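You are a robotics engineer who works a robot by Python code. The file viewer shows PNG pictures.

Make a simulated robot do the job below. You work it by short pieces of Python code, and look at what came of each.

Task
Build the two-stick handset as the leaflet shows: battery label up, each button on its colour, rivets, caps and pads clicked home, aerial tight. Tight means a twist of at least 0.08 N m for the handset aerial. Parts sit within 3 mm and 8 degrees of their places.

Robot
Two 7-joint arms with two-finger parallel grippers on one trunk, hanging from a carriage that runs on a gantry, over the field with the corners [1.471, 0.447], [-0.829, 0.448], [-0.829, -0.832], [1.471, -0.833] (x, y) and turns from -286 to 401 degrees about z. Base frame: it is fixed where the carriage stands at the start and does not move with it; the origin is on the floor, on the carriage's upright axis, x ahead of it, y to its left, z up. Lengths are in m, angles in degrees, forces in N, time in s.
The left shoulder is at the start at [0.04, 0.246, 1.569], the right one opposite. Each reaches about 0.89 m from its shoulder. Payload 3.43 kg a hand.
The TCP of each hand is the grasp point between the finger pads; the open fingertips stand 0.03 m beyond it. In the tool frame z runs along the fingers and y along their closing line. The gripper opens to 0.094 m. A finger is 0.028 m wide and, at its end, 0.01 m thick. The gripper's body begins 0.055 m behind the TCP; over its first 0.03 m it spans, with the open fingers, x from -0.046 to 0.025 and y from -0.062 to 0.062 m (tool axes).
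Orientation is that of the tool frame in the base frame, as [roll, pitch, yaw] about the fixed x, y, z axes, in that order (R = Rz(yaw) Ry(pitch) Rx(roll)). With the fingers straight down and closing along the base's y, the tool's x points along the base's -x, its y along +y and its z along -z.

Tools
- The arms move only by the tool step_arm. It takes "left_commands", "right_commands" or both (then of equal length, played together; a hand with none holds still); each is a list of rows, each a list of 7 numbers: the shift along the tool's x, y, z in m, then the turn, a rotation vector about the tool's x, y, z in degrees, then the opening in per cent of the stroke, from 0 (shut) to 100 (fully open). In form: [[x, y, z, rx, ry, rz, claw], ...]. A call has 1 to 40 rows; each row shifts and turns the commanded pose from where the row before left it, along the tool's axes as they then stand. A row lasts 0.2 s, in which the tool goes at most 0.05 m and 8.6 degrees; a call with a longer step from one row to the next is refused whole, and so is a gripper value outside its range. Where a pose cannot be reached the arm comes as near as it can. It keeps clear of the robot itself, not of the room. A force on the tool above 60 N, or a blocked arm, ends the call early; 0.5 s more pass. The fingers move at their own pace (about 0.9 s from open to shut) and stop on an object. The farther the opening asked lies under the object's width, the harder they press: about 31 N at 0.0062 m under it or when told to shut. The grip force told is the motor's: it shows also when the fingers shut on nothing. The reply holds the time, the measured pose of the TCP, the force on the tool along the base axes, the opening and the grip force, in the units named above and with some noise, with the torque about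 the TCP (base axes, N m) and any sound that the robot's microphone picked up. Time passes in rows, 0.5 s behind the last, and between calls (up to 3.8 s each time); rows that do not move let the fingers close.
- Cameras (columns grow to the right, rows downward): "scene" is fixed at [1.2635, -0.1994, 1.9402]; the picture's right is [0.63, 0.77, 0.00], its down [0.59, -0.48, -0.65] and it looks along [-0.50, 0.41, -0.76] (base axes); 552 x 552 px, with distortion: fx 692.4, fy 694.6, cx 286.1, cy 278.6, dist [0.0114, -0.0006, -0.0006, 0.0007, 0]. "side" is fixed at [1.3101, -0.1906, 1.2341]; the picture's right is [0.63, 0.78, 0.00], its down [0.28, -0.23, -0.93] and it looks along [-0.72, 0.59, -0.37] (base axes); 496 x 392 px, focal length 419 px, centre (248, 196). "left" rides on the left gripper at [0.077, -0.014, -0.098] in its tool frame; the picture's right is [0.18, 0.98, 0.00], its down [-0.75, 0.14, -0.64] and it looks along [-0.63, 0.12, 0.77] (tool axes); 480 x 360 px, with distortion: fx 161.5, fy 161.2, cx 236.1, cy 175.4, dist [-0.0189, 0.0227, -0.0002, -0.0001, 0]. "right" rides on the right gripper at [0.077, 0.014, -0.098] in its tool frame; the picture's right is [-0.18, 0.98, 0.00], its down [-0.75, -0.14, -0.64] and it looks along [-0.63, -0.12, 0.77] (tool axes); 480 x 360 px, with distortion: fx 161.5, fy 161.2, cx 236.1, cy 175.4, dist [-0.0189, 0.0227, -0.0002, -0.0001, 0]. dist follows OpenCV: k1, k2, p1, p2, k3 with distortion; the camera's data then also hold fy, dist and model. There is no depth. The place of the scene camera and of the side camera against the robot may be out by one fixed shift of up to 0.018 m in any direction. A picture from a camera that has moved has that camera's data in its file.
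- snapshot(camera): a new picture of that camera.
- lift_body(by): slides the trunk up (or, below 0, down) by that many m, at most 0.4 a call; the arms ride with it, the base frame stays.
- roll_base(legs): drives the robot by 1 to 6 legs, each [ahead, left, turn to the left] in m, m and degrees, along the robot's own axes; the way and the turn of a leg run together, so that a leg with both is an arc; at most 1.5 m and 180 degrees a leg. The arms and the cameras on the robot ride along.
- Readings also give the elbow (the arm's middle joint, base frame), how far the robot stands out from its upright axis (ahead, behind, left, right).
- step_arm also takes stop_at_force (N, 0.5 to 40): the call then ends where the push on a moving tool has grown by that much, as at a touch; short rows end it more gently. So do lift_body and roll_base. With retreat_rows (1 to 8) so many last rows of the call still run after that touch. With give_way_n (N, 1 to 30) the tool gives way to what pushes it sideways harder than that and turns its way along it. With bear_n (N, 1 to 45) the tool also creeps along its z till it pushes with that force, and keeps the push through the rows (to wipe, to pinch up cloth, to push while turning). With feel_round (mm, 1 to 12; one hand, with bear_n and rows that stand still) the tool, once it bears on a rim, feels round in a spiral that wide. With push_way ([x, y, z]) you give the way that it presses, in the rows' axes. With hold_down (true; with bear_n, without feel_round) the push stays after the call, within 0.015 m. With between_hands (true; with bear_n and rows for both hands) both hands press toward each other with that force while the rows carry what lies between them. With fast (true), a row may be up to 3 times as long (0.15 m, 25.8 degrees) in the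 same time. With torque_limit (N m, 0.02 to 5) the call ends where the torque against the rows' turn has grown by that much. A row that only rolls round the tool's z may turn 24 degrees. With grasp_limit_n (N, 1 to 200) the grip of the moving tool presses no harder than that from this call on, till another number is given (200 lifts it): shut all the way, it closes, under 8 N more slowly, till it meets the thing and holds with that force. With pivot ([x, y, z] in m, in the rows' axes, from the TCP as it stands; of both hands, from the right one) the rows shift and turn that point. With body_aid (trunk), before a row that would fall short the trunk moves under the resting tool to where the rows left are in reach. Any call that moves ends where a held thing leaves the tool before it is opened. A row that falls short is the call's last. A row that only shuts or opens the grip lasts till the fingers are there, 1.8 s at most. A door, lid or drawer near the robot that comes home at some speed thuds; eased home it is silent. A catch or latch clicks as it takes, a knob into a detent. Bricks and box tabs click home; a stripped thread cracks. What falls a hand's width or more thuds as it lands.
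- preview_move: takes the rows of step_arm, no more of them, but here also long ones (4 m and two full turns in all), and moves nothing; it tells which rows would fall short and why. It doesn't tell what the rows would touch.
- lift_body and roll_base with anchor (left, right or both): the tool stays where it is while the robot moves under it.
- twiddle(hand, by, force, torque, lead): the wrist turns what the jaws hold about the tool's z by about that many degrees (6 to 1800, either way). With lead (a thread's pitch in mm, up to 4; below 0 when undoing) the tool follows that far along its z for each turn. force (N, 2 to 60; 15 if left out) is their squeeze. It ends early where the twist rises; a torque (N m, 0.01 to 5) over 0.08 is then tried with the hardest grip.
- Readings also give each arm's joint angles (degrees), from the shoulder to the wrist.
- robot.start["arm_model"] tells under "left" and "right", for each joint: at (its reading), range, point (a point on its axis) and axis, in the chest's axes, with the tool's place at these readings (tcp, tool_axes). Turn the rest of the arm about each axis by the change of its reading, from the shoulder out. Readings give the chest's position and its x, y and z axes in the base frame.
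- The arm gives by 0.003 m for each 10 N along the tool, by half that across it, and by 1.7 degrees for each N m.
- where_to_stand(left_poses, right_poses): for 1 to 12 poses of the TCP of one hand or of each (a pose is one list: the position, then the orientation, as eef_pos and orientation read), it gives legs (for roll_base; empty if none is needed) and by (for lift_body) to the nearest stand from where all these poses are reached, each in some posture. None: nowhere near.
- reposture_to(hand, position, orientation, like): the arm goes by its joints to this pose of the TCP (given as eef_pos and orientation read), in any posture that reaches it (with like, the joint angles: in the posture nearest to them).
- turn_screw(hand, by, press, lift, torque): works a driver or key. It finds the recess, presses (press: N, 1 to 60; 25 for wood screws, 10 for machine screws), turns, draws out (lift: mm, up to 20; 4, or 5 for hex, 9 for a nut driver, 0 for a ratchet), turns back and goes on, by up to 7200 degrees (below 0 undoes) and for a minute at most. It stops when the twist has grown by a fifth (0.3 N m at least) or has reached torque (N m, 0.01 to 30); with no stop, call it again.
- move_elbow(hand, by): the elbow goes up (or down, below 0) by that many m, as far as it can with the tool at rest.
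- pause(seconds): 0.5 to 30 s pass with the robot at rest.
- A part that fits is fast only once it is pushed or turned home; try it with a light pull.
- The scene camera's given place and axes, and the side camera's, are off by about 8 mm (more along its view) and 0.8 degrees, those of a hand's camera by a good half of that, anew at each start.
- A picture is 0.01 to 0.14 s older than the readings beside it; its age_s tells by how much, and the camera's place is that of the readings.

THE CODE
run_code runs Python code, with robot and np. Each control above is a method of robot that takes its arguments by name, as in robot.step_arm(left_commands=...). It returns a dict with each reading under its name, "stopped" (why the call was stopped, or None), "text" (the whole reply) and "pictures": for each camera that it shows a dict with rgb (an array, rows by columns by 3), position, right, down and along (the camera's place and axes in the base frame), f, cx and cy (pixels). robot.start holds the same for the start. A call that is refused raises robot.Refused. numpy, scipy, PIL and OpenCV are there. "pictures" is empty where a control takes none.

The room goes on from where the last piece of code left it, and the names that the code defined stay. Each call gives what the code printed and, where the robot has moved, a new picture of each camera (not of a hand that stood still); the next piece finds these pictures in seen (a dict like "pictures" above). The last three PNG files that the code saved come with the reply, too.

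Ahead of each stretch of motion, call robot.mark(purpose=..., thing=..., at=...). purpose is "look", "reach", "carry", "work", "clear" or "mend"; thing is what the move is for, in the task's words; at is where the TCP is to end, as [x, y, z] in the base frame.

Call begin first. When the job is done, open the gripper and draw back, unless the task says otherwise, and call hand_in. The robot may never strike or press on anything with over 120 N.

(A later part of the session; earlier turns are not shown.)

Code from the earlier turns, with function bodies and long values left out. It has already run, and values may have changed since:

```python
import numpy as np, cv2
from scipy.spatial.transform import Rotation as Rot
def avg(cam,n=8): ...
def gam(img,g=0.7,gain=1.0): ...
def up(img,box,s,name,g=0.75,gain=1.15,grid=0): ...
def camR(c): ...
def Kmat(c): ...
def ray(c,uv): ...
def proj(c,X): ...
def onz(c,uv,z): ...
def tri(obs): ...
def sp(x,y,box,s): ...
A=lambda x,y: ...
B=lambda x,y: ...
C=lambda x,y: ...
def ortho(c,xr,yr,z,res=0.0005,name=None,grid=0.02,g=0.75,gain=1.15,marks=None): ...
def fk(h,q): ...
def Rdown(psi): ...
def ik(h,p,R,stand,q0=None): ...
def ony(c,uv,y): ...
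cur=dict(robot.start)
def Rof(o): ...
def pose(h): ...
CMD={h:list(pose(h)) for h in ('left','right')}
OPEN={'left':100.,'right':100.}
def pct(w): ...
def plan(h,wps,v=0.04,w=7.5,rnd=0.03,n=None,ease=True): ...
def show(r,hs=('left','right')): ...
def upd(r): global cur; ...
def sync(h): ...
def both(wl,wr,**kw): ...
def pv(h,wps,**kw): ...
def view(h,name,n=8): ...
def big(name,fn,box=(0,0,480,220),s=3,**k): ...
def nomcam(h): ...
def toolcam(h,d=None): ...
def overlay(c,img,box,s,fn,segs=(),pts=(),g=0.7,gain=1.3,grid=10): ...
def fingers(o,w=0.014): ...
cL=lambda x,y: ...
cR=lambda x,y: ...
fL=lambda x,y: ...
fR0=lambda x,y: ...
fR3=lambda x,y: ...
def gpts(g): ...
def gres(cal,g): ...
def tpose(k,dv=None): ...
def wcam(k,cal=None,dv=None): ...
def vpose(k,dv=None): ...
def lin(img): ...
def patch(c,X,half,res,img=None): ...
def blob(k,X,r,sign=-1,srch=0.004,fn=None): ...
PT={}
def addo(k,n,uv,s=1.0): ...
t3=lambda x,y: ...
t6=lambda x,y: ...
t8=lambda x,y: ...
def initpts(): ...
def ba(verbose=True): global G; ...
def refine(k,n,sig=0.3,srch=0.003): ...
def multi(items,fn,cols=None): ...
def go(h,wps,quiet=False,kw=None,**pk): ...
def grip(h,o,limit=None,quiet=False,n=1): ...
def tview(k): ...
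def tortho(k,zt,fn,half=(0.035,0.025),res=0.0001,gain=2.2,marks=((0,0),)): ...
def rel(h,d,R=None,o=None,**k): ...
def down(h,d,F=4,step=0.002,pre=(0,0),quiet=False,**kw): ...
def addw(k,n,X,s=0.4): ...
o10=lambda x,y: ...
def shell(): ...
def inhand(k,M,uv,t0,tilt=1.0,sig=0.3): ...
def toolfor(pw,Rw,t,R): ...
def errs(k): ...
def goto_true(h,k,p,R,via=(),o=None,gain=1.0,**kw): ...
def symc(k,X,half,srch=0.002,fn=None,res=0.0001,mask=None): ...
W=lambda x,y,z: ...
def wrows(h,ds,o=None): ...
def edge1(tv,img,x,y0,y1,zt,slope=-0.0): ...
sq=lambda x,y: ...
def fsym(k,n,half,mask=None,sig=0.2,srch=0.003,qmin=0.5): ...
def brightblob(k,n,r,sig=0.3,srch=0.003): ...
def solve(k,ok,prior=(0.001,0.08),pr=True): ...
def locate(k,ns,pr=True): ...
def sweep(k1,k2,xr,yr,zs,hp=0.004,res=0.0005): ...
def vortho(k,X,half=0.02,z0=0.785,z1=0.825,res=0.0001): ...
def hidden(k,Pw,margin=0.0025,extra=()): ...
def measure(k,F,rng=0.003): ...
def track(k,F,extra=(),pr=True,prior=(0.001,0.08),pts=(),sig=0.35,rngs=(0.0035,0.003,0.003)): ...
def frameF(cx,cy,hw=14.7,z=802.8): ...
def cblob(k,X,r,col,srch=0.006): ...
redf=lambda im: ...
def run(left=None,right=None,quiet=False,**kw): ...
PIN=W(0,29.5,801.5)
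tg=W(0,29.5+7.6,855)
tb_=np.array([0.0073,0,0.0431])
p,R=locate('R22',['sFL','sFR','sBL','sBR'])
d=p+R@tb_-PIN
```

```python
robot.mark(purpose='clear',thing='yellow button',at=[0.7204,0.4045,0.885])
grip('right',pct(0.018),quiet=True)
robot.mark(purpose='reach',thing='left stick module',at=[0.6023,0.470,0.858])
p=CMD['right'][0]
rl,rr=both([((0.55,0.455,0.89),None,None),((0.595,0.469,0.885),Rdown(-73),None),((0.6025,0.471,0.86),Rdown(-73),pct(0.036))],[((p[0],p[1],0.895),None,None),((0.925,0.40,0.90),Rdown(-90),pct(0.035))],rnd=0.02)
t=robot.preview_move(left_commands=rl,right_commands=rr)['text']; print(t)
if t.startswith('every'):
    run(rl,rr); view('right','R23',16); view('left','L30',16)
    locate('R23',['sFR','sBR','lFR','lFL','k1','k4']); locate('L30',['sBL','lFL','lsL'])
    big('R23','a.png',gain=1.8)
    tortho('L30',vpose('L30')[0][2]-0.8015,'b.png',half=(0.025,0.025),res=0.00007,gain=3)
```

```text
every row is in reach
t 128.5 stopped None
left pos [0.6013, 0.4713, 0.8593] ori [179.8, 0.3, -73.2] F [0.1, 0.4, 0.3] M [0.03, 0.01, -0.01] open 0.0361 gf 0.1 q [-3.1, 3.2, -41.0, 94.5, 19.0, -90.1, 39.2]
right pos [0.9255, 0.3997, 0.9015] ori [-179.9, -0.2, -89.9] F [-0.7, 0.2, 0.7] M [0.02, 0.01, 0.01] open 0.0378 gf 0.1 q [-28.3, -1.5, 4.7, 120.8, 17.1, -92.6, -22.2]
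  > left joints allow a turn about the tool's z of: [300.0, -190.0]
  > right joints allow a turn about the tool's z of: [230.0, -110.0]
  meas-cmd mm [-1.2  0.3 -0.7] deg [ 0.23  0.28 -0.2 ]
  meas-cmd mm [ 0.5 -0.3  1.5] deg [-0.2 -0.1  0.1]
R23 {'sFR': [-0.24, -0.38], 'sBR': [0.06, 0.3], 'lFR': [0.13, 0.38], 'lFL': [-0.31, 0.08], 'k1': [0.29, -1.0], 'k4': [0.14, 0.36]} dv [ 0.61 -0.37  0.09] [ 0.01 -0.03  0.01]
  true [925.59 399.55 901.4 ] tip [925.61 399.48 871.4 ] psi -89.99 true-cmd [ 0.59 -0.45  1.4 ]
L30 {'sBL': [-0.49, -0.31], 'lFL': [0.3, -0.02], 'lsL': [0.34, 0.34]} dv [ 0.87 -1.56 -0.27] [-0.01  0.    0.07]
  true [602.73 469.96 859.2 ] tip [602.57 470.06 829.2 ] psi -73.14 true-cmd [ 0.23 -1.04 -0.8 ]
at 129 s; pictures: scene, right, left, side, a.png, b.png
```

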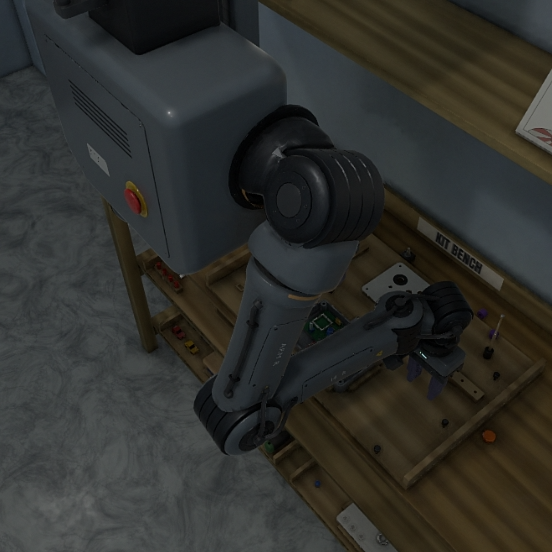

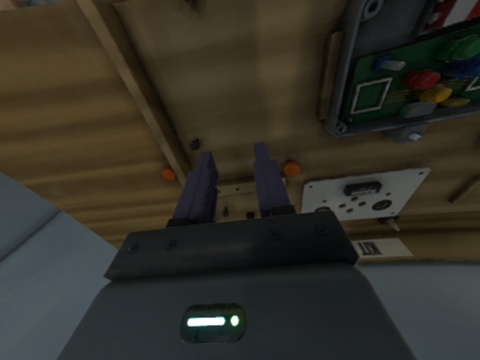

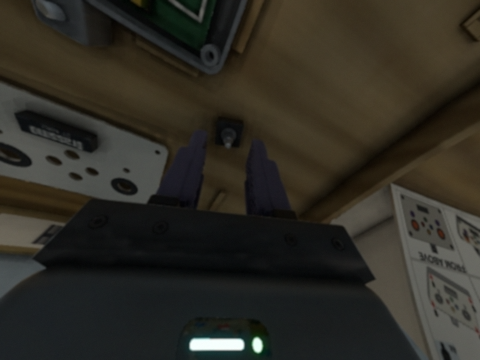

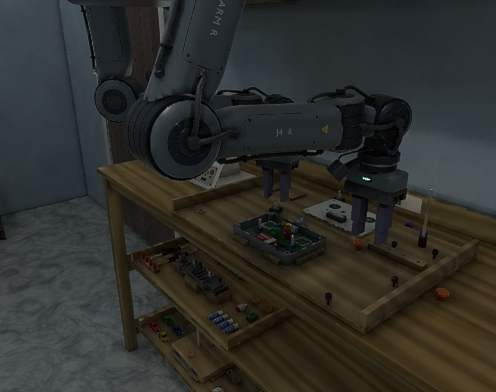

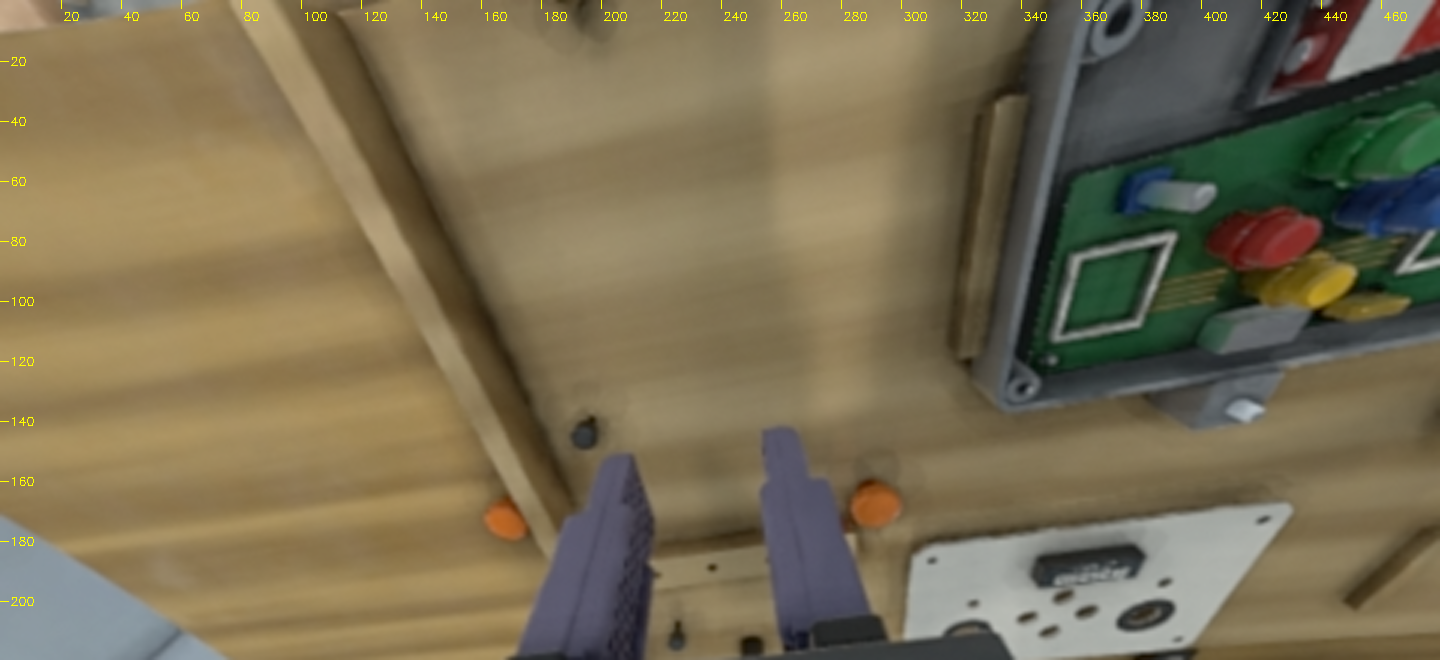

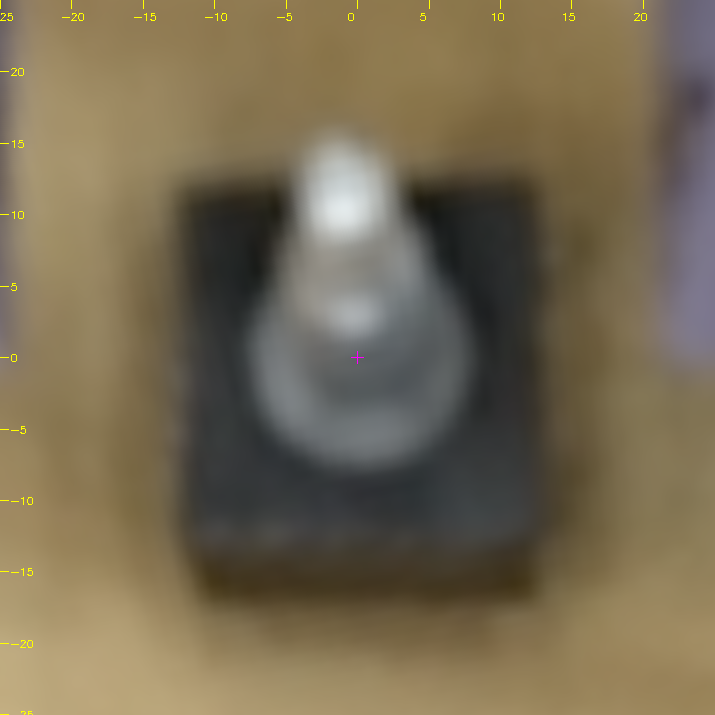

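```python
rel('left',(0.0002,0.0,-0.033),Rdown(-72.2),pct(0.033),v=0.015)
grip('left',0,28)
view('left','L31',12); locate('L31',['sBL','lFL','lsL'])
tortho('L31',vpose('L31')[0][2]-0.8015,'b.png',half=(0.025,0.025),res=0.00007,gain=3)
robot.mark(purpose='carry',thing='left stick module',at=[0.669,0.390,0.836])
p=CMD['left'][0]; tg=W(-52.6,22.2,846)
go('left',[((p[0],p[1],0.874),None,None),((tg[0]-0.003,tg[1]+0.004,0.874),Rdown(-89.9),None),(tg+[-0.0003,0.0008,0.0006],Rdown(-89.9),None)],rnd=0.01,v=0.025)
view('left','L32',16); locate('L32',['sFL','sFR','sBL','sBR'])
tortho('L32',0.0245,'a.png',half=(0.025,0.025),res=0.00007,gain=3)
multi([('L32',(0.625,0.82),(0.305,0.435),0.8035,0.00018,dict(marks=[PT['bfL'],PT['bfR']]))],'c.png')
```

```text
t 130.0 stopped None
left pos [0.6014, 0.4705, 0.8243] ori [180.0, 0.4, -72.4] F [0.3, -0.5, 0.1] M [-0.01, 0.0, 0.0] open 0.0338 gf 0.1 q [-3.9, 1.2, -38.9, 88.5, 18.3, -84.3, 38.6]
  > left joints allow a turn about the tool's z of: [360.0, -90.0]
  meas-cmd mm [-1.3 -0.5 -2.7] deg [ 0.38  0.12 -0.2 ]
t 130.8 stopped None
left pos [0.6014, 0.4705, 0.8243] ori [180.0, 0.4, -72.4] F [-0.3, 0.0, -0.6] M [-0.01, -0.01, 0.0] open 0.025 gf 31.6 q [-3.9, 1.2, -38.9, 88.5, 18.3, -84.3, 38.6]
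  > left joints allow a turn about the tool's z of: [360.0, -90.0]
  meas-cmd mm [-1.3 -0.5 -2.7] deg [ 0.38  0.12 -0.2 ]
L31 {'sBL': [-0.39, -0.36], 'lFL': [0.42, 0.15], 'lsL': [0.25, 0.51]} dv [ 0.71 -1.16  0.6 ] [0.01 0.   0.14]
  true [602.85 469.84 825.25] tip [602.75 470.01 795.25] psi -72.23 true-cmd [ 0.15 -1.16 -1.75]
t 132.9 stopped None
left pos [0.6684, 0.3908, 0.8448] ori [-179.9, 0.1, -90.1] F [0.7, 0.3, -0.4] M [0.0, -0.02, 0.03] open 0.025 gf 31.1 q [-3.9, 4.6, -56.0, 94.0, 16.4, -87.8, 39.9]
  > left joints allow a turn about the tool's z of: [360.0, -130.0]
  meas-cmd mm [-0.2  0.1 -1.8] deg [ 0.1 -0.1 -0.2]
L32 {'sFL': [-0.03, -0.17], 'sBR': [-0.01, 0.23]} dv [ 0.53 -0.82  0.8 ] [ 0.   -0.02  0.03]
  true [669.17 389.77 845.71] tip [669.21 389.82 815.71] psi -90.03 true-cmd [ 0.52 -0.93 -0.89]
at 133 s; pictures: scene, right, left, side, b.png, a.png, c.png
```

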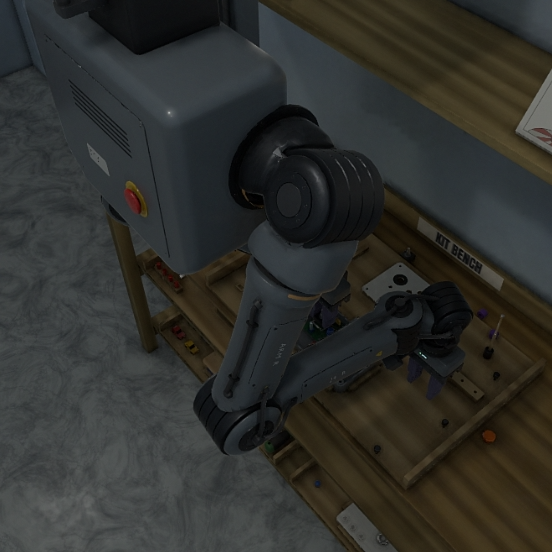

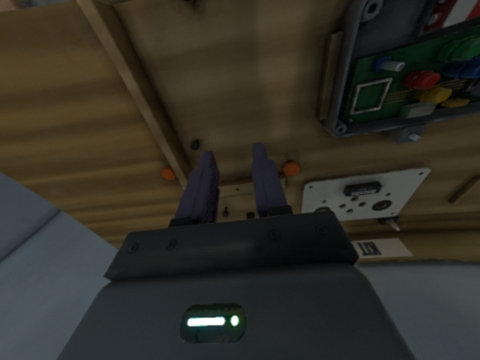

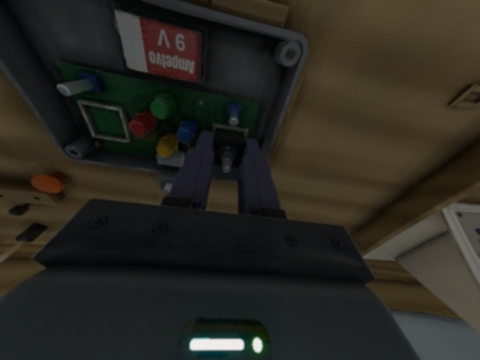

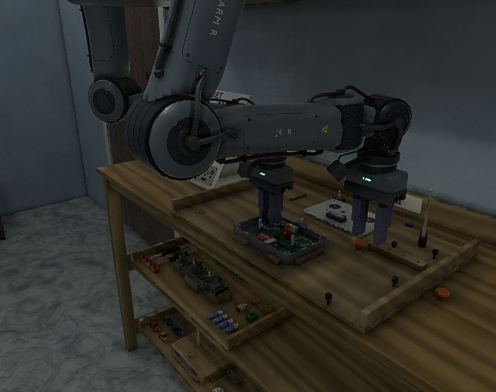

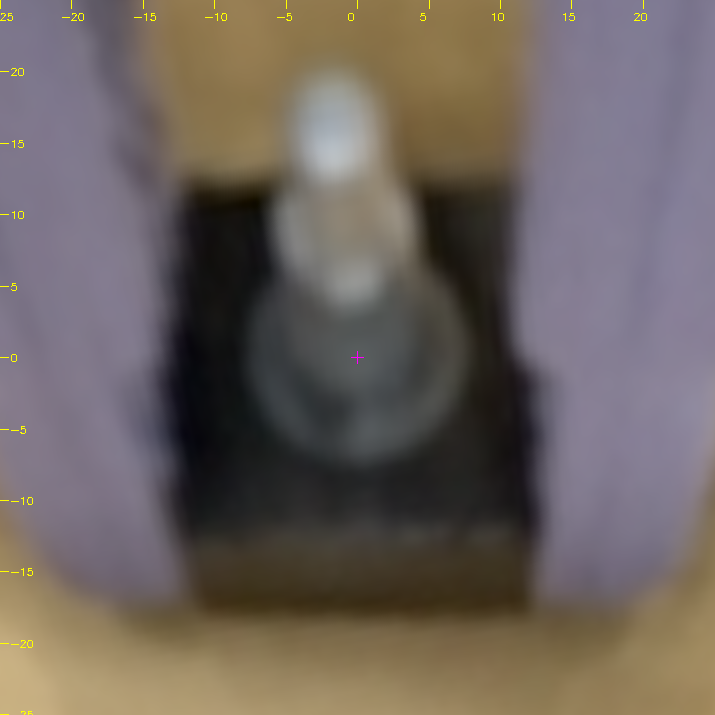

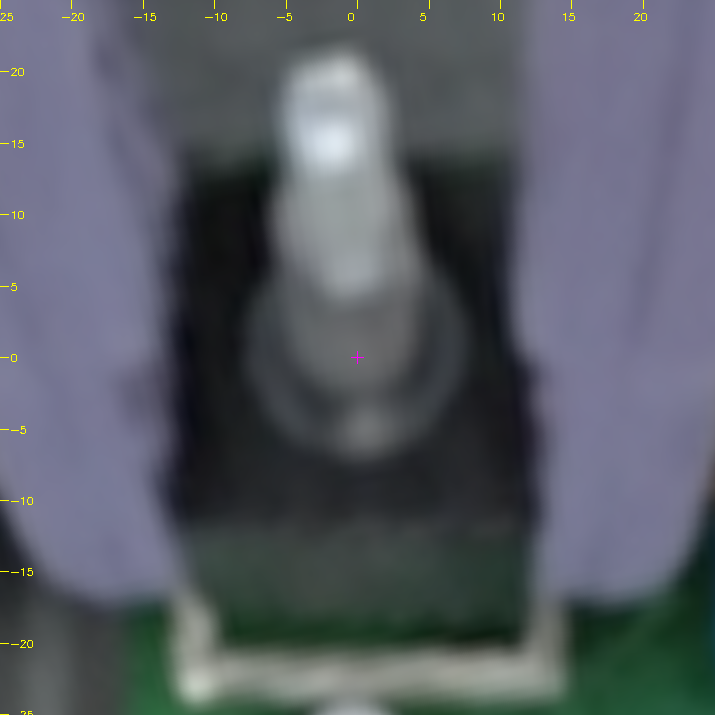

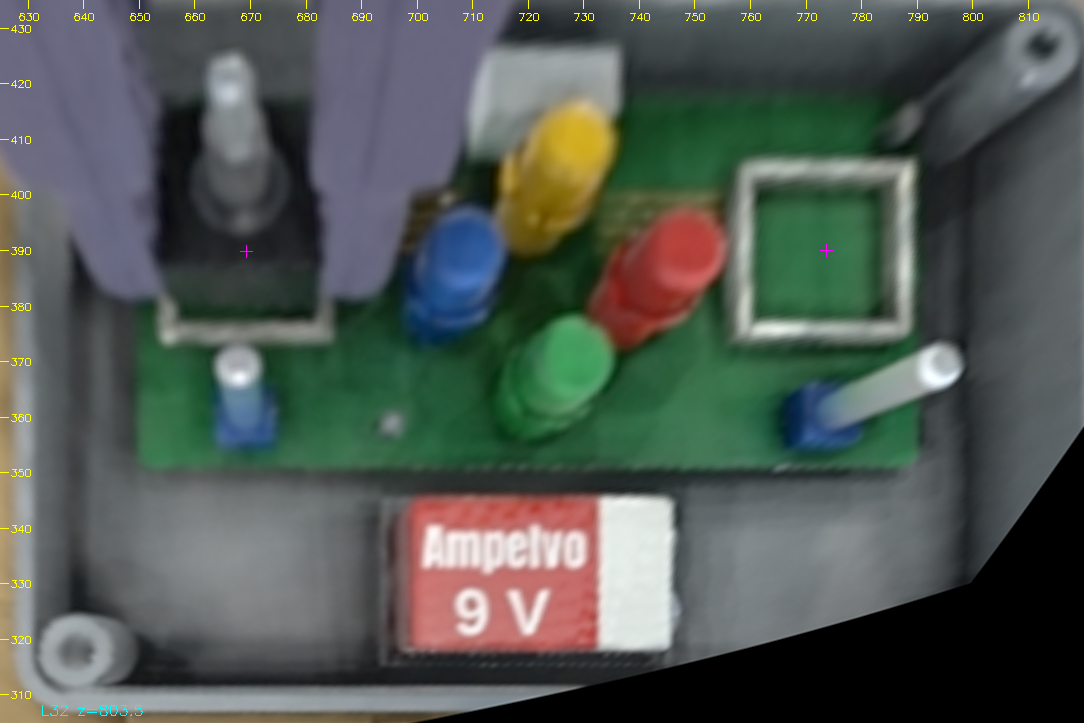

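```python
run(left=wrows('left',[(0,0.0005,-0.002),(0,0,-0.002)]+[(0,0,-0.0015)]*7),stop_at_force=5)
view('left','L33',16); p,R=locate('L33',['sFL','sBR']); print('bottom z',p[2]-0.03475)
tortho('L33',0.0245,'a.png',half=(0.025,0.025),res=0.00007,gain=3)
```

```text
t 134.7 stopped stopped in row 7 (left hand): the force on the tool changed by as much as was asked; the commanded pose now lies on the row's line, as far along as the tool got
left pos [0.6678, 0.3909, 0.8396] ori [-179.9, 0.1, -90.0] F [0.2, -0.4, 1.6] M [0.01, -0.02, -0.02] open 0.025 gf 31.6 q [-4.0, 4.4, -55.5, 92.8, 16.2, -86.7, 39.7]
  > left joints allow a turn about the tool's z of: [360.0, -120.0]
  > stopped in row 7 (left hand): the force on the tool changed by as much as was asked; the commanded pose now lies on the row's line, as far along as the tool got
  meas-cmd mm [0. 0. 0.] deg [ 0.1 -0.1 -0.1]
L33 {'sFL': [-0.05, -0.12], 'sBR': [0.04, 0.12]} dv [ 0.42 -0.61  0.01] [ 0.   -0.01  0.03]
  true [668.6  390.58 838.92] tip [668.64 390.64 808.92] psi -89.99 true-cmd [ 0.8  -0.32 -0.68]
bottom z 0.8041687168573666
at 135 s; pictures: scene, left, side, a.png
```

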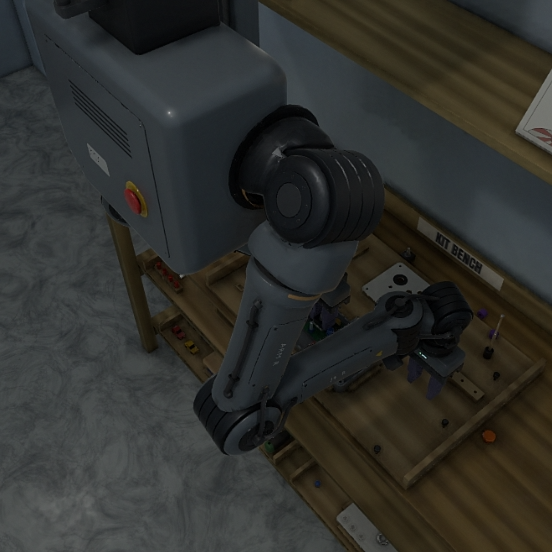

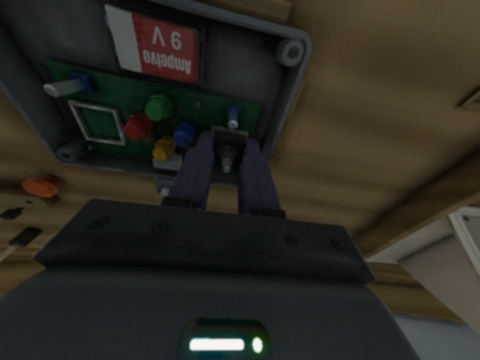

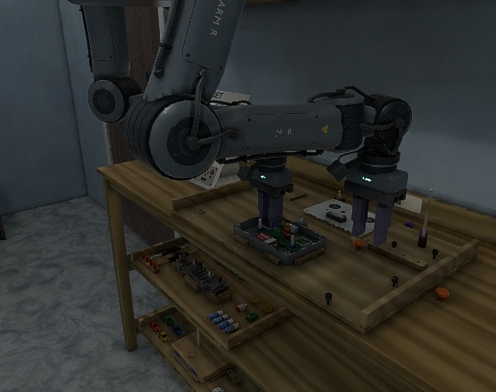

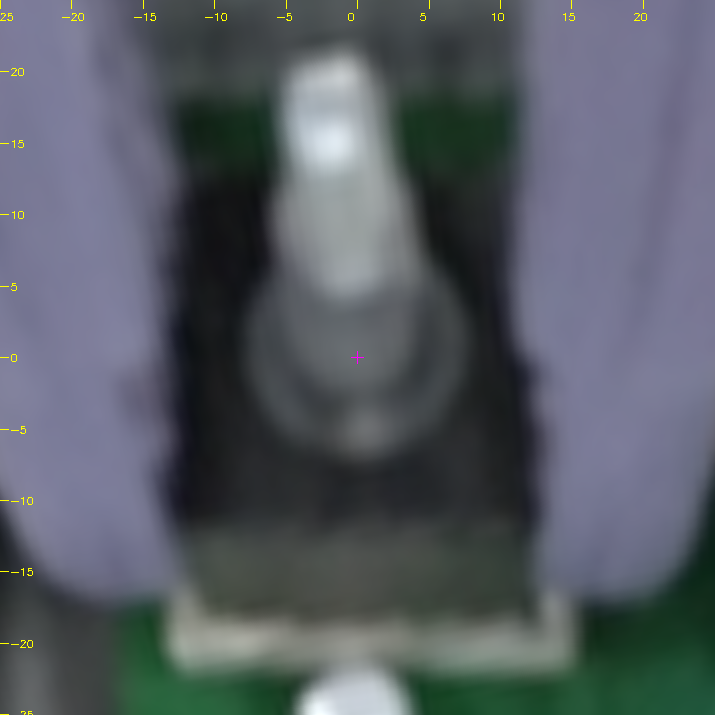

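```python
run(left=wrows('left',[(0.0003,0,0.0004),(0.0004,-0.0001,0),(0,0,0)]+[(0,0,-0.001)]*7),stop_at_force=5)
view('left','L34',16); p,R=locate('L34',['sFL','sBR']); print('bottom z',p[2]-0.03475)
tortho('L34',0.0245,'a.png',half=(0.025,0.025),res=0.00007,gain=3)
```

```text
t 136.5 stopped stopped in row 6 (left hand): the force on the tool changed by as much as was asked; the commanded pose now lies on the row's line, as far along as the tool got
left pos [0.6683, 0.3902, 0.8391] ori [-179.9, 0.1, -90.0] F [0.8, -0.1, 0.5] M [-0.04, 0.03, 0.0] open 0.025 gf 31.1 q [-4.0, 4.3, -55.7, 92.7, 16.3, -86.7, 39.7]
  > left joints allow a turn about the tool's z of: [360.0, -120.0]
  > stopped in row 6 (left hand): the force on the tool changed by as much as was asked; the commanded pose now lies on the row's line, as far along as the tool got
  meas-cmd mm [0. 0. 0.] deg [ 0.1 -0.1 -0.1]
L34 {'sFL': [-0.02, -0.15], 'sBR': [0.01, 0.17]} dv [ 0.23 -1.12  0.43] [ 0.   -0.01  0.03]
  true [669.36 389.84 839.12] tip [669.39 389.87 809.12] psi -89.96 true-cmd [ 1.06 -0.36  0.02]
bottom z 0.8043727875059279
at 136 s; pictures: scene, side, a.png
```

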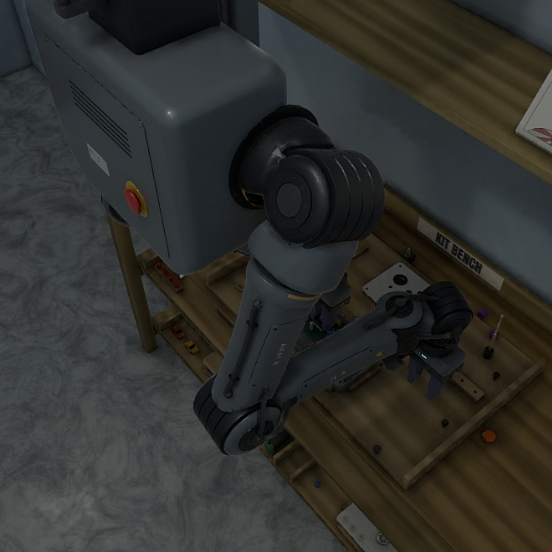

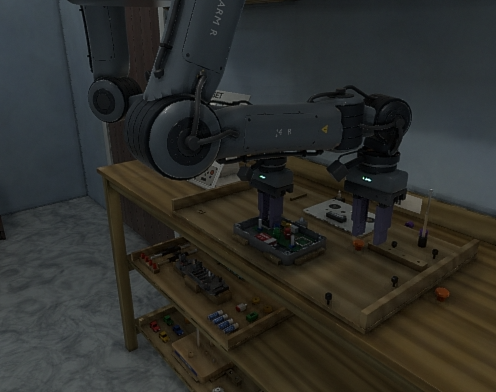

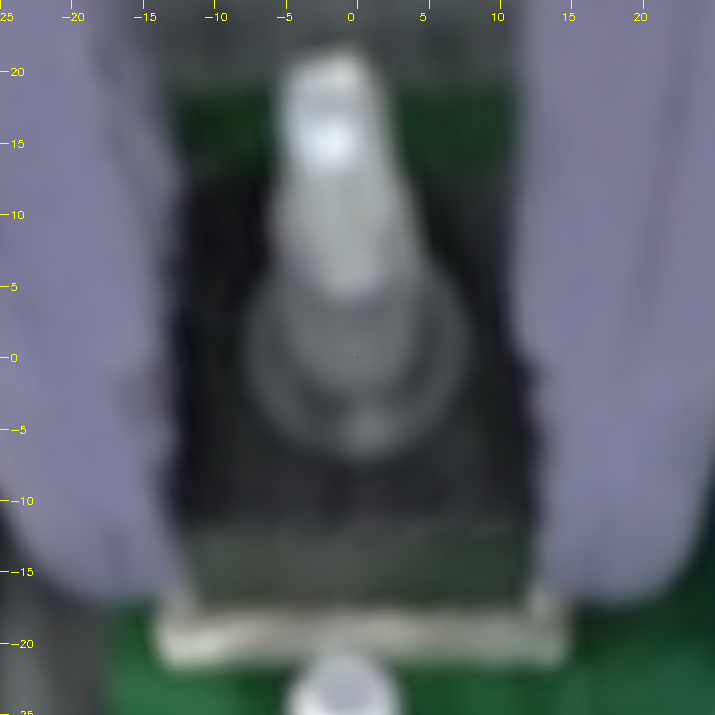

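```python
robot.mark(purpose='work',thing='left stick module',at=[0.6693,0.3903,0.835])
r=run(left=[[0,0,0,0,0,0,0]]*3,bear_n=6,feel_round=1.5)
view('left','L35',16); p,R=locate('L35',['sFL','sBR']); print('bottom z',p[2]-0.03475)
tortho('L35',0.0245,'a.png',half=(0.025,0.025),res=0.00007,gain=3)
```

```text
t 153.3 stopped None
left pos [0.6674, 0.3931, 0.8342] ori [-179.7, 0.3, -90.3] F [2.3, -2.7, 5.1] M [-0.1, -0.08, 0.06] open 0.025 gf 31.5 q [-4.2, 4.3, -55.3, 92.3, 16.4, -85.9, 39.0]
  > left joints allow a turn about the tool's z of: [360.0, -110.0]
  > the left tool went since the first touch: [-0.0006, 0.0011, -0.0032]
  meas-cmd mm [0. 0. 0.] deg [ 0.3 -0.3 -0.4]
L35 {'sFL': [-0.05, -0.29], 'sBR': [0.05, 0.49]} dv [ 0.3  -1.68  1.01] [ 0.   -0.02  0.07]
  true [668.73 391.15 835.67] tip [668.88 391.3  805.67] psi -90.25 true-cmd [ 1.33 -1.95  1.47]
bottom z 0.8009200017520841
at 153 s; pictures: scene, left, side, a.png
```

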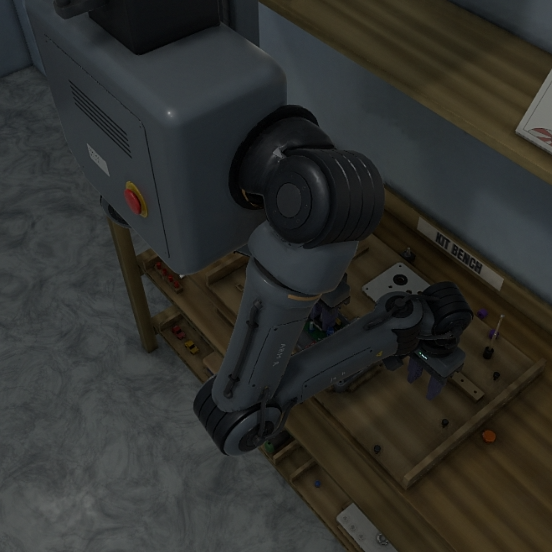

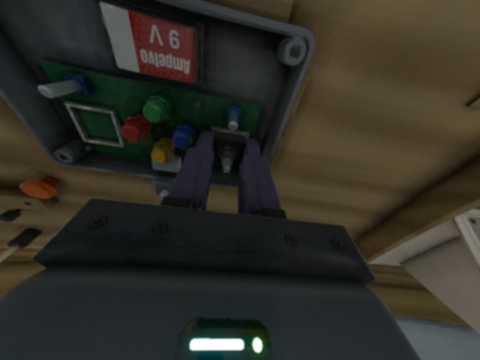

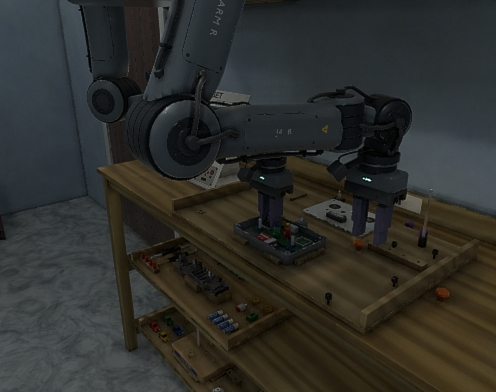

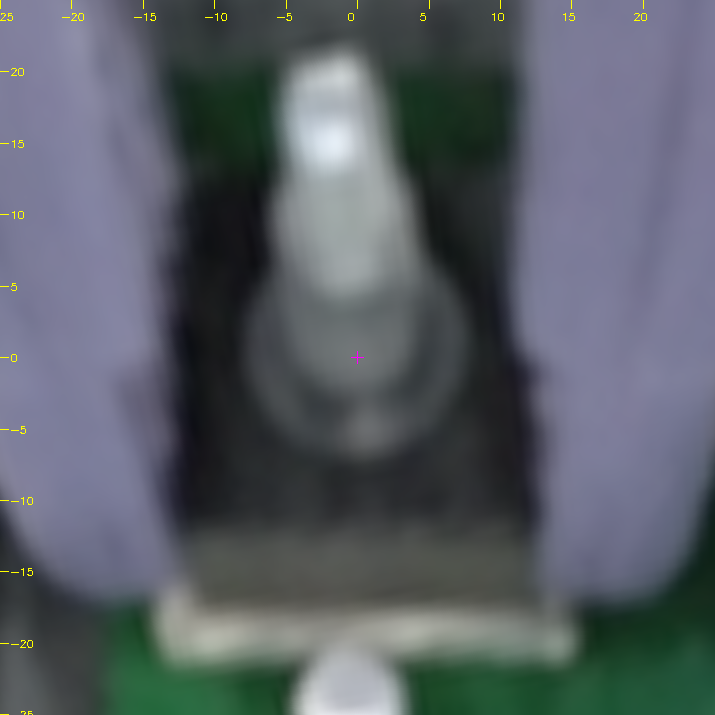

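```python
robot.mark(purpose='clear',thing='left stick module',at=[0.669,0.3905,0.88])
run(left=wrows('left',[(0.0004,-0.0005,0.0012)])+[[0,0,0,0,0,0,pct(0.029)]])
sync('left')
robot.mark(purpose='reach',thing='right stick module',at=[0.642,0.671,0.85])
p=CMD['left'][0]
go('left',[((p[0],p[1],0.882),None,None),((0.642,0.660,0.882),Rdown(-90),pct(0.036)),((0.642,0.671,0.848),Rdown(-90),None)],rnd=0.012)
view('left','L36',16); locate('L36',['lBL','lsL','lBR'])
tortho('L36',vpose('L36')[0][2]-0.7898,'b.png',half=(0.025,0.025),res=0.00007,gain=3)
big('L36','a.png',gain=1.8)
```

```text
t 154.2 stopped None
left pos [0.6669, 0.3929, 0.8343] ori [180.0, 0.4, -90.0] F [0.6, -0.4, 3.0] M [-0.05, -0.06, 0.04] open 0.0289 gf 0.8 q [-4.0, 4.4, -55.7, 92.2, 16.7, -86.1, 39.4]
  > left joints allow a turn about the tool's z of: [360.0, -120.0]
  meas-cmd mm [-0.9  0.3 -1.1] deg [ 0.4  0.  -0.1]
t 157.3 stopped None
left pos [0.6412, 0.67, 0.8484] ori [180.0, -0.2, -90.0] F [0.7, -0.3, 0.1] M [0.0, 0.04, 0.0] open 0.0359 gf 0.0 q [31.0, -12.7, -24.9, 43.3, -11.8, -76.3, 39.4]
  > left joints allow a turn about the tool's z of: [260.0, -20.0]
  meas-cmd mm [-0.8 -1.   0.4] deg [-0.2 -0.  -0. ]
code14:36: RuntimeWarning: invalid value encountered in scalar divide
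  return proj(c,Y)[0],Y,float(d[i,j]/p.mean())
L36 {'lBL': [-0.05, 0.07]} dv [0.31 0.86 0.16] [ 0. -0.  0.]
  true [642.15 670.28 848.08] tip [642.14 670.18 818.08] psi -89.99 true-cmd [ 0.15 -0.72  0.08]
at 157 s; pictures: scene, left, side, b.png, a.png
```

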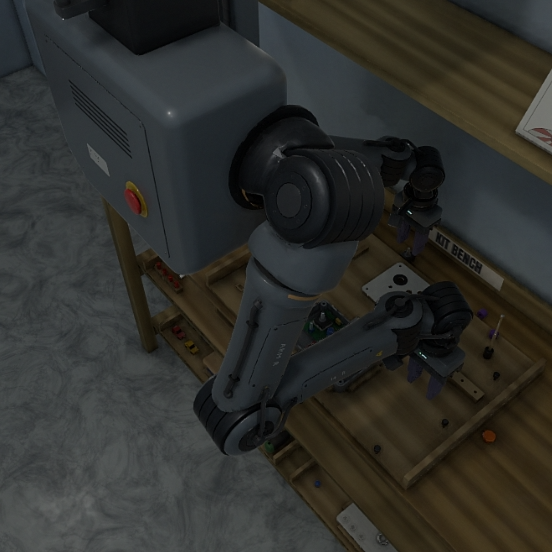

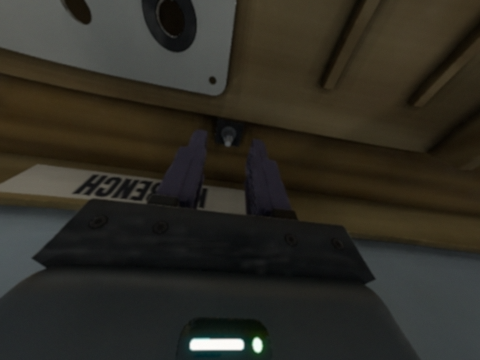

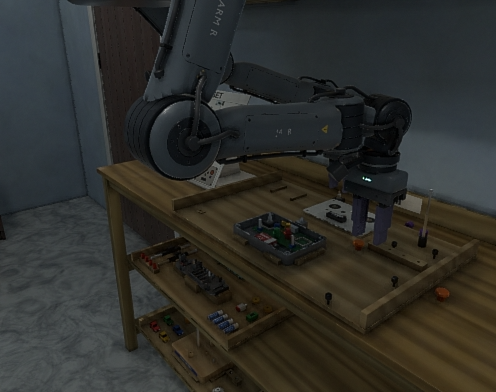

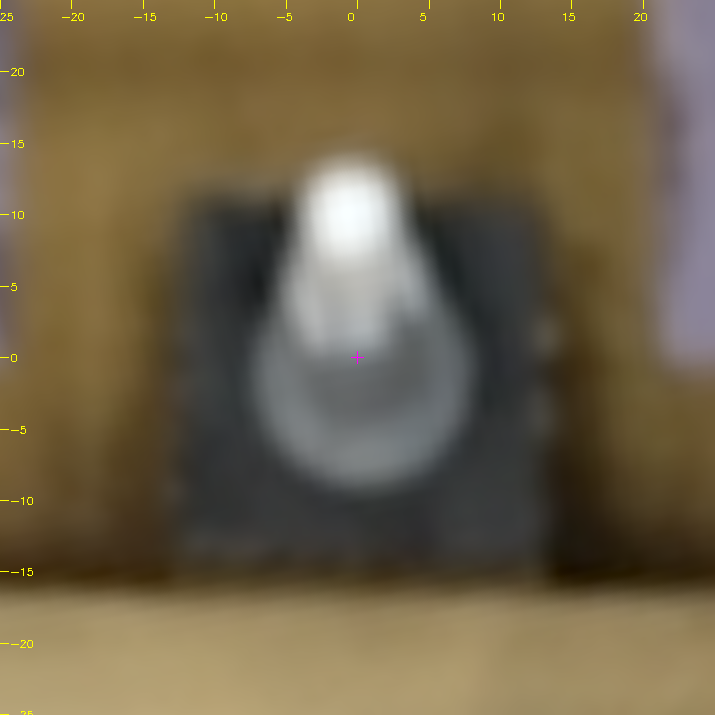

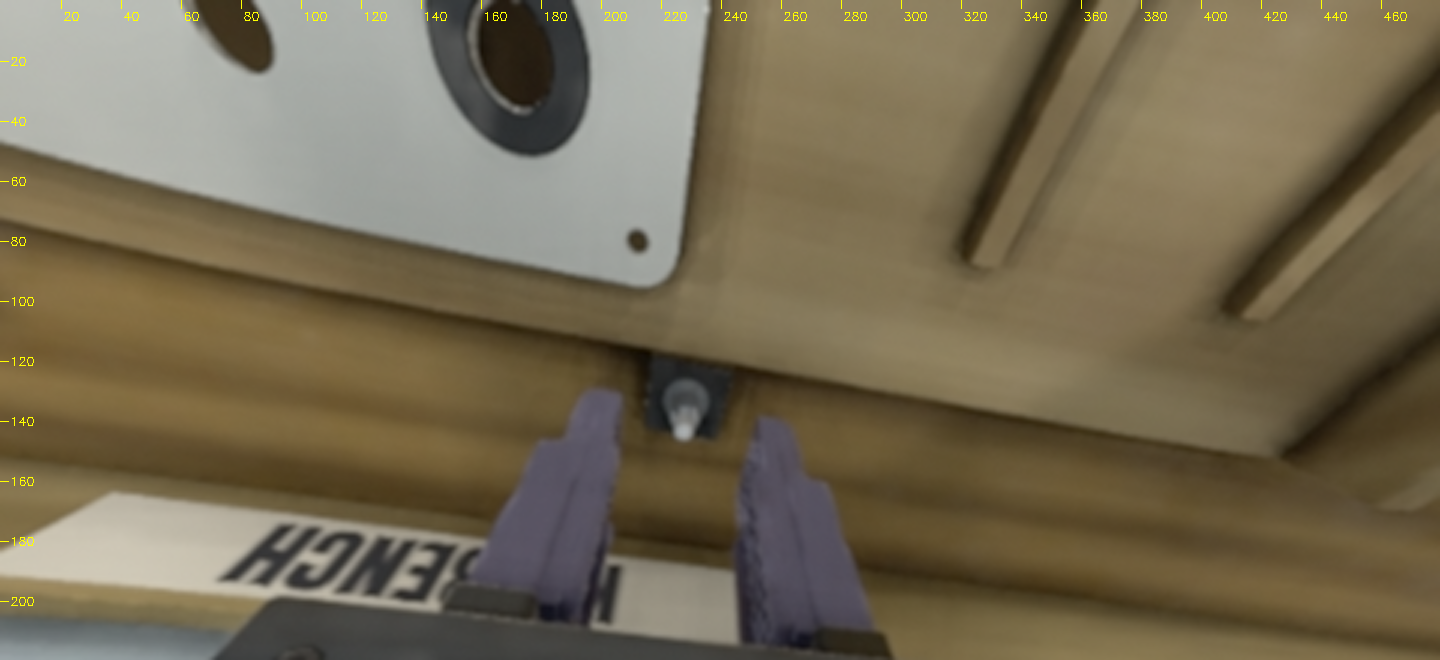

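```python
rel('left',(0.0004,0.0003,-0.033),None,pct(0.033),v=0.012,kw=dict(stop_at_force=8))
if not cur['stopped']:
    grip('left',0,28)
    view('left','L37',12); locate('L37',['lBL'])
    tortho('L37',vpose('L37')[0][2]-0.7898,'b.png',half=(0.025,0.025),res=0.00007,gain=3)
```

```text
t 159.0 stopped None
left pos [0.6412, 0.6696, 0.8127] ori [180.0, -0.3, -90.0] F [0.1, -0.5, 0.1] M [0.01, 0.01, -0.01] open 0.0341 gf 0.1 q [35.5, -14.7, -25.3, 29.3, -9.4, -67.2, 37.7]
  > left joints allow a turn about the tool's z of: [230.0, -20.0]
  meas-cmd mm [-1.2 -1.7 -2.3] deg [-0.3 -0.  -0. ]
t 159.6 stopped None
left pos [0.6422, 0.6698, 0.814] ori [180.0, -0.2, -90.0] F [0.0, 0.3, 0.7] M [0.04, -0.02, -0.01] open 0.025 gf 31.0 q [35.6, -14.7, -25.2, 29.3, -9.4, -67.2, 37.7]
  > left joints allow a turn about the tool's z of: [230.0, -20.0]
  meas-cmd mm [-0.2 -1.5 -1. ] deg [-0.2 -0.  -0. ]
L37 {'lBL': [0.02, 0.06]} dv [-0.31  0.86  0.14] [ 0.  0. -0.]
  true [642.21 669.97 813.56] tip [642.18 669.86 783.56] psi -89.97 true-cmd [-0.19 -1.33 -1.44]
at 160 s; pictures: scene, left, side, b.png
```

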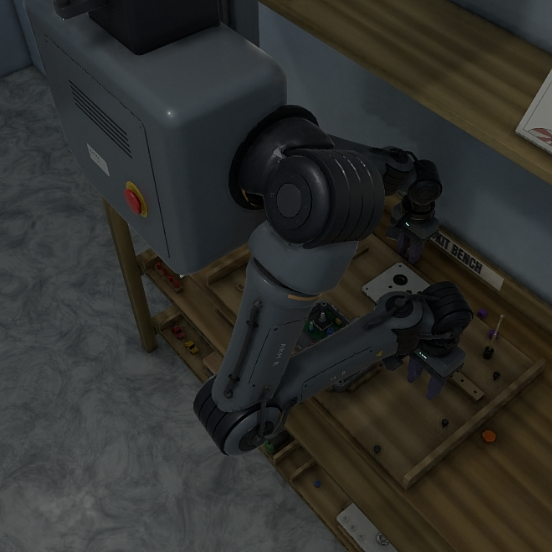

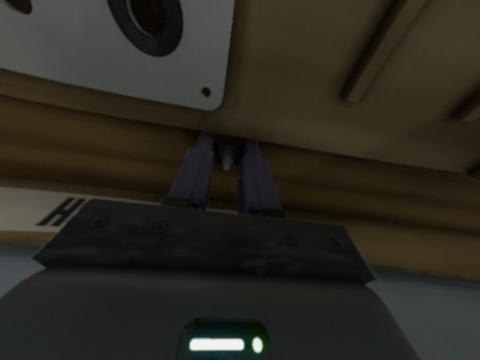

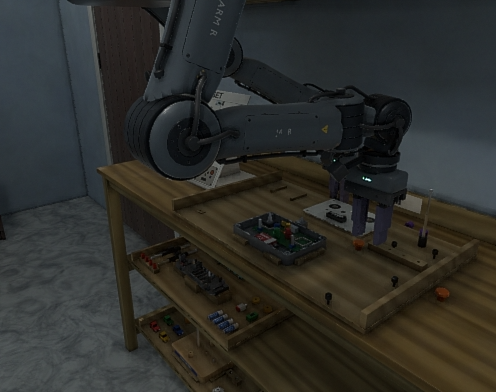

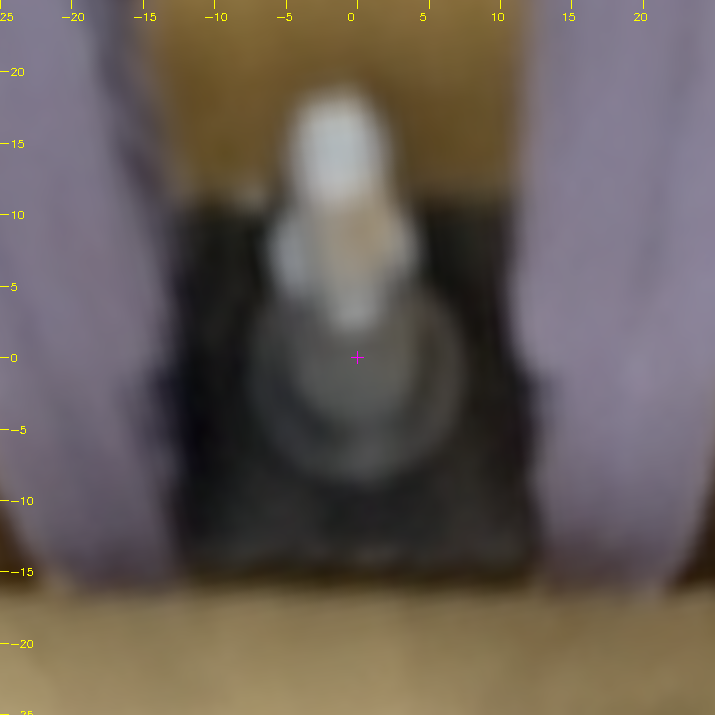

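```python
robot.mark(purpose='carry',thing='right stick module',at=[0.7738,0.392,0.836])
p=CMD['left'][0]; tg=W(52.2,24.1,843.5)
go('left',[((p[0],p[1]+0.001,0.878),None,None),((tg[0]-0.002,tg[1]+0.005,0.878),Rdown(-89.9),None),(tg+[0,0.0008,0.0008],Rdown(-89.9),None)],rnd=0.012,v=0.035)
view('left','L38',16); locate('L38',['sFL','sFR','sBL','sBR'])
tortho('L38',0.0245,'a.png',half=(0.025,0.025),res=0.00007,gain=3)
multi([('L38',(0.625,0.82),(0.305,0.435),0.8040,0.00018,dict(marks=[PT['bfL'],PT['bfR']]))],'c.png')
```

```text
NOT RUN: left hand would fall short: row 10 (row 10: the arm would meet the robot's body; short by 0.022 m and 0.0 degrees; another posture of the arm reaches the last pose; with body_aid the robot looks for a place from which the rows are in reach)
Traceback (most recent call last):
  File "code79", line 4, in <module>
    go('left',[((p[0],p[1]+0.001,0.878),None,None),((tg[0]-0.002,tg[1]+0.005,0.878),Rdown(-89.9),None),(tg+[0,0.0008,0.0008],Rdown(-89.9),None)],rnd=0.012,v=0.035)
    ~~^^^^^^^^^^^^^^^^^^^^^^^^^^^^^^^^^^^^^^^^^^^^^^^^^^^^^^^^^^^^^^^^^^^^^^^^^^^^^^^^^^^^^^^^^^^^^^^^^^^^^^^^^^^^^^^^^^^^^^^^^^^^^^^^^^^^^^^^^^^^^^^^^^^^^^^^^^^^^
  File "code17", line 6, in go
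    print('NOT RUN:',t); raise RuntimeError('preview')
                         ^^^^^^^^^^^^^^^^^^^^^^^^^^^^^
RuntimeError: preview
at 160 s; pictures: scene, side
```

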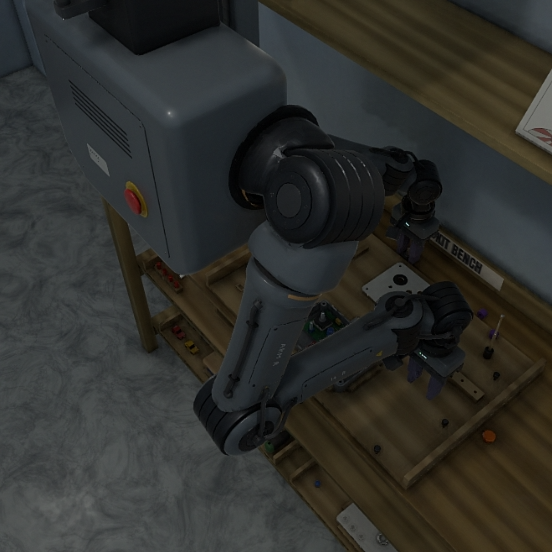

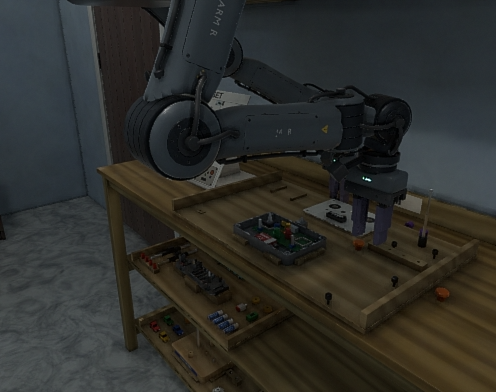

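```python
p=CMD['left'][0]; end=(tg+[0,0.0008,0.0008],Rdown(-89.9),None)
opts={'low':[((p[0],p[1]+0.001,0.868),None,None),((tg[0]-0.002,tg[1]+0.005,0.868),Rdown(-89.9),None),end],
'bow':[((p[0],p[1]+0.001,0.872),None,None),((0.68,0.48,0.874),None,None),((tg[0]-0.004,tg[1]+0.004,0.874),Rdown(-89.9),None),end]}
for k,w in opts.items():
    for v in(0.035,0.025): print(k,v,pv('left',w,rnd=0.012,v=v))
```

```text
low 0.035 (12, "left hand would fall short: row 9 (row 9: the arm would meet the robot's body; short by 0.01 m and 0.0 degrees; another posture of the arm reaches the last pose; with body_aid the robot looks for a place from which the rows are in reach)")
low 0.025 (17, "left hand would fall short: row 14 (row 14: the arm would meet the robot's body; short by 0.022 m and 0.0 degrees; another posture of the arm reaches the last pose; with body_aid the robot looks for a place from which the rows are in reach)")
bow 0.035 (13, 'every row is in reach')
bow 0.025 (18, 'every row is in reach')
at 160 s; pictures: scene, side
```

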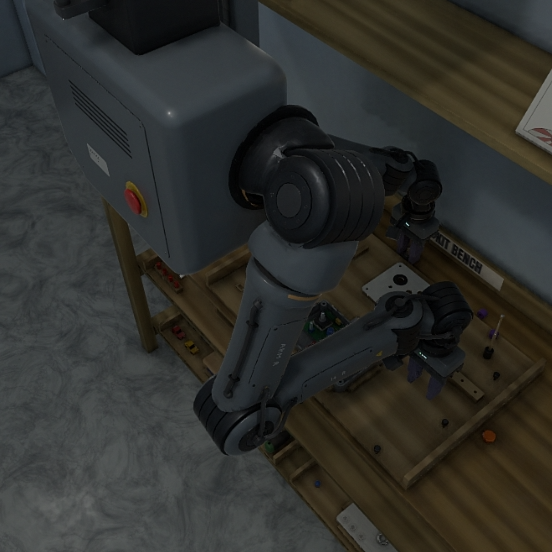

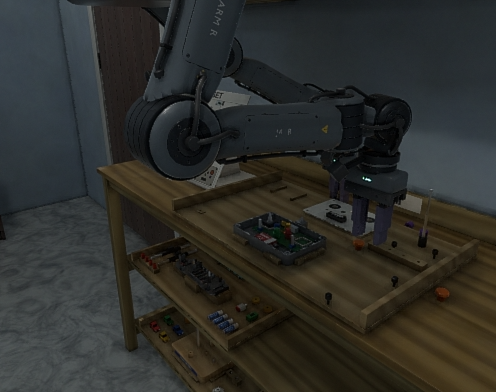

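```python
robot.mark(purpose='carry',thing='right stick module',at=[0.7738,0.392,0.836])
go('left',opts['bow'],rnd=0.012,v=0.03)
view('left','L38',16); locate('L38',['sFL','sFR','sBL','sBR'])
tortho('L38',0.0245,'a.png',half=(0.025,0.025),res=0.00007,gain=3)
multi([('L38',(0.625,0.82),(0.305,0.435),0.8040,0.00018,dict(marks=[PT['bfL'],PT['bfR']]))],'c.png')
```

```text
t 163.0 stopped None
left pos [0.7735, 0.392, 0.8442] ori [180.0, -0.2, -90.0] F [0.6, -0.2, 0.2] M [0.01, 0.0, 0.02] open 0.025 gf 31.0 q [4.3, -8.0, -60.5, 77.1, -1.0, -86.3, 62.1]
  > left joints allow a turn about the tool's z of: [70.0, -30.0]
  meas-cmd mm [-0.2 -0.8 -0.1] deg [-0.2 -0.  -0.1]
L38 {'sFL': [0.02, 0.18], 'sFR': [-0.19, -0.05], 'sBL': [0.28, -0.28]} dv [ 0.79 -1.04  0.56] [-0.01 -0.    0.02]
  true [774.17 390.66 844.71] tip [774.15 390.54 814.72] psi -89.94 true-cmd [ 0.43 -2.14  0.41]
at 163 s; pictures: scene, left, side, a.png, c.png
```

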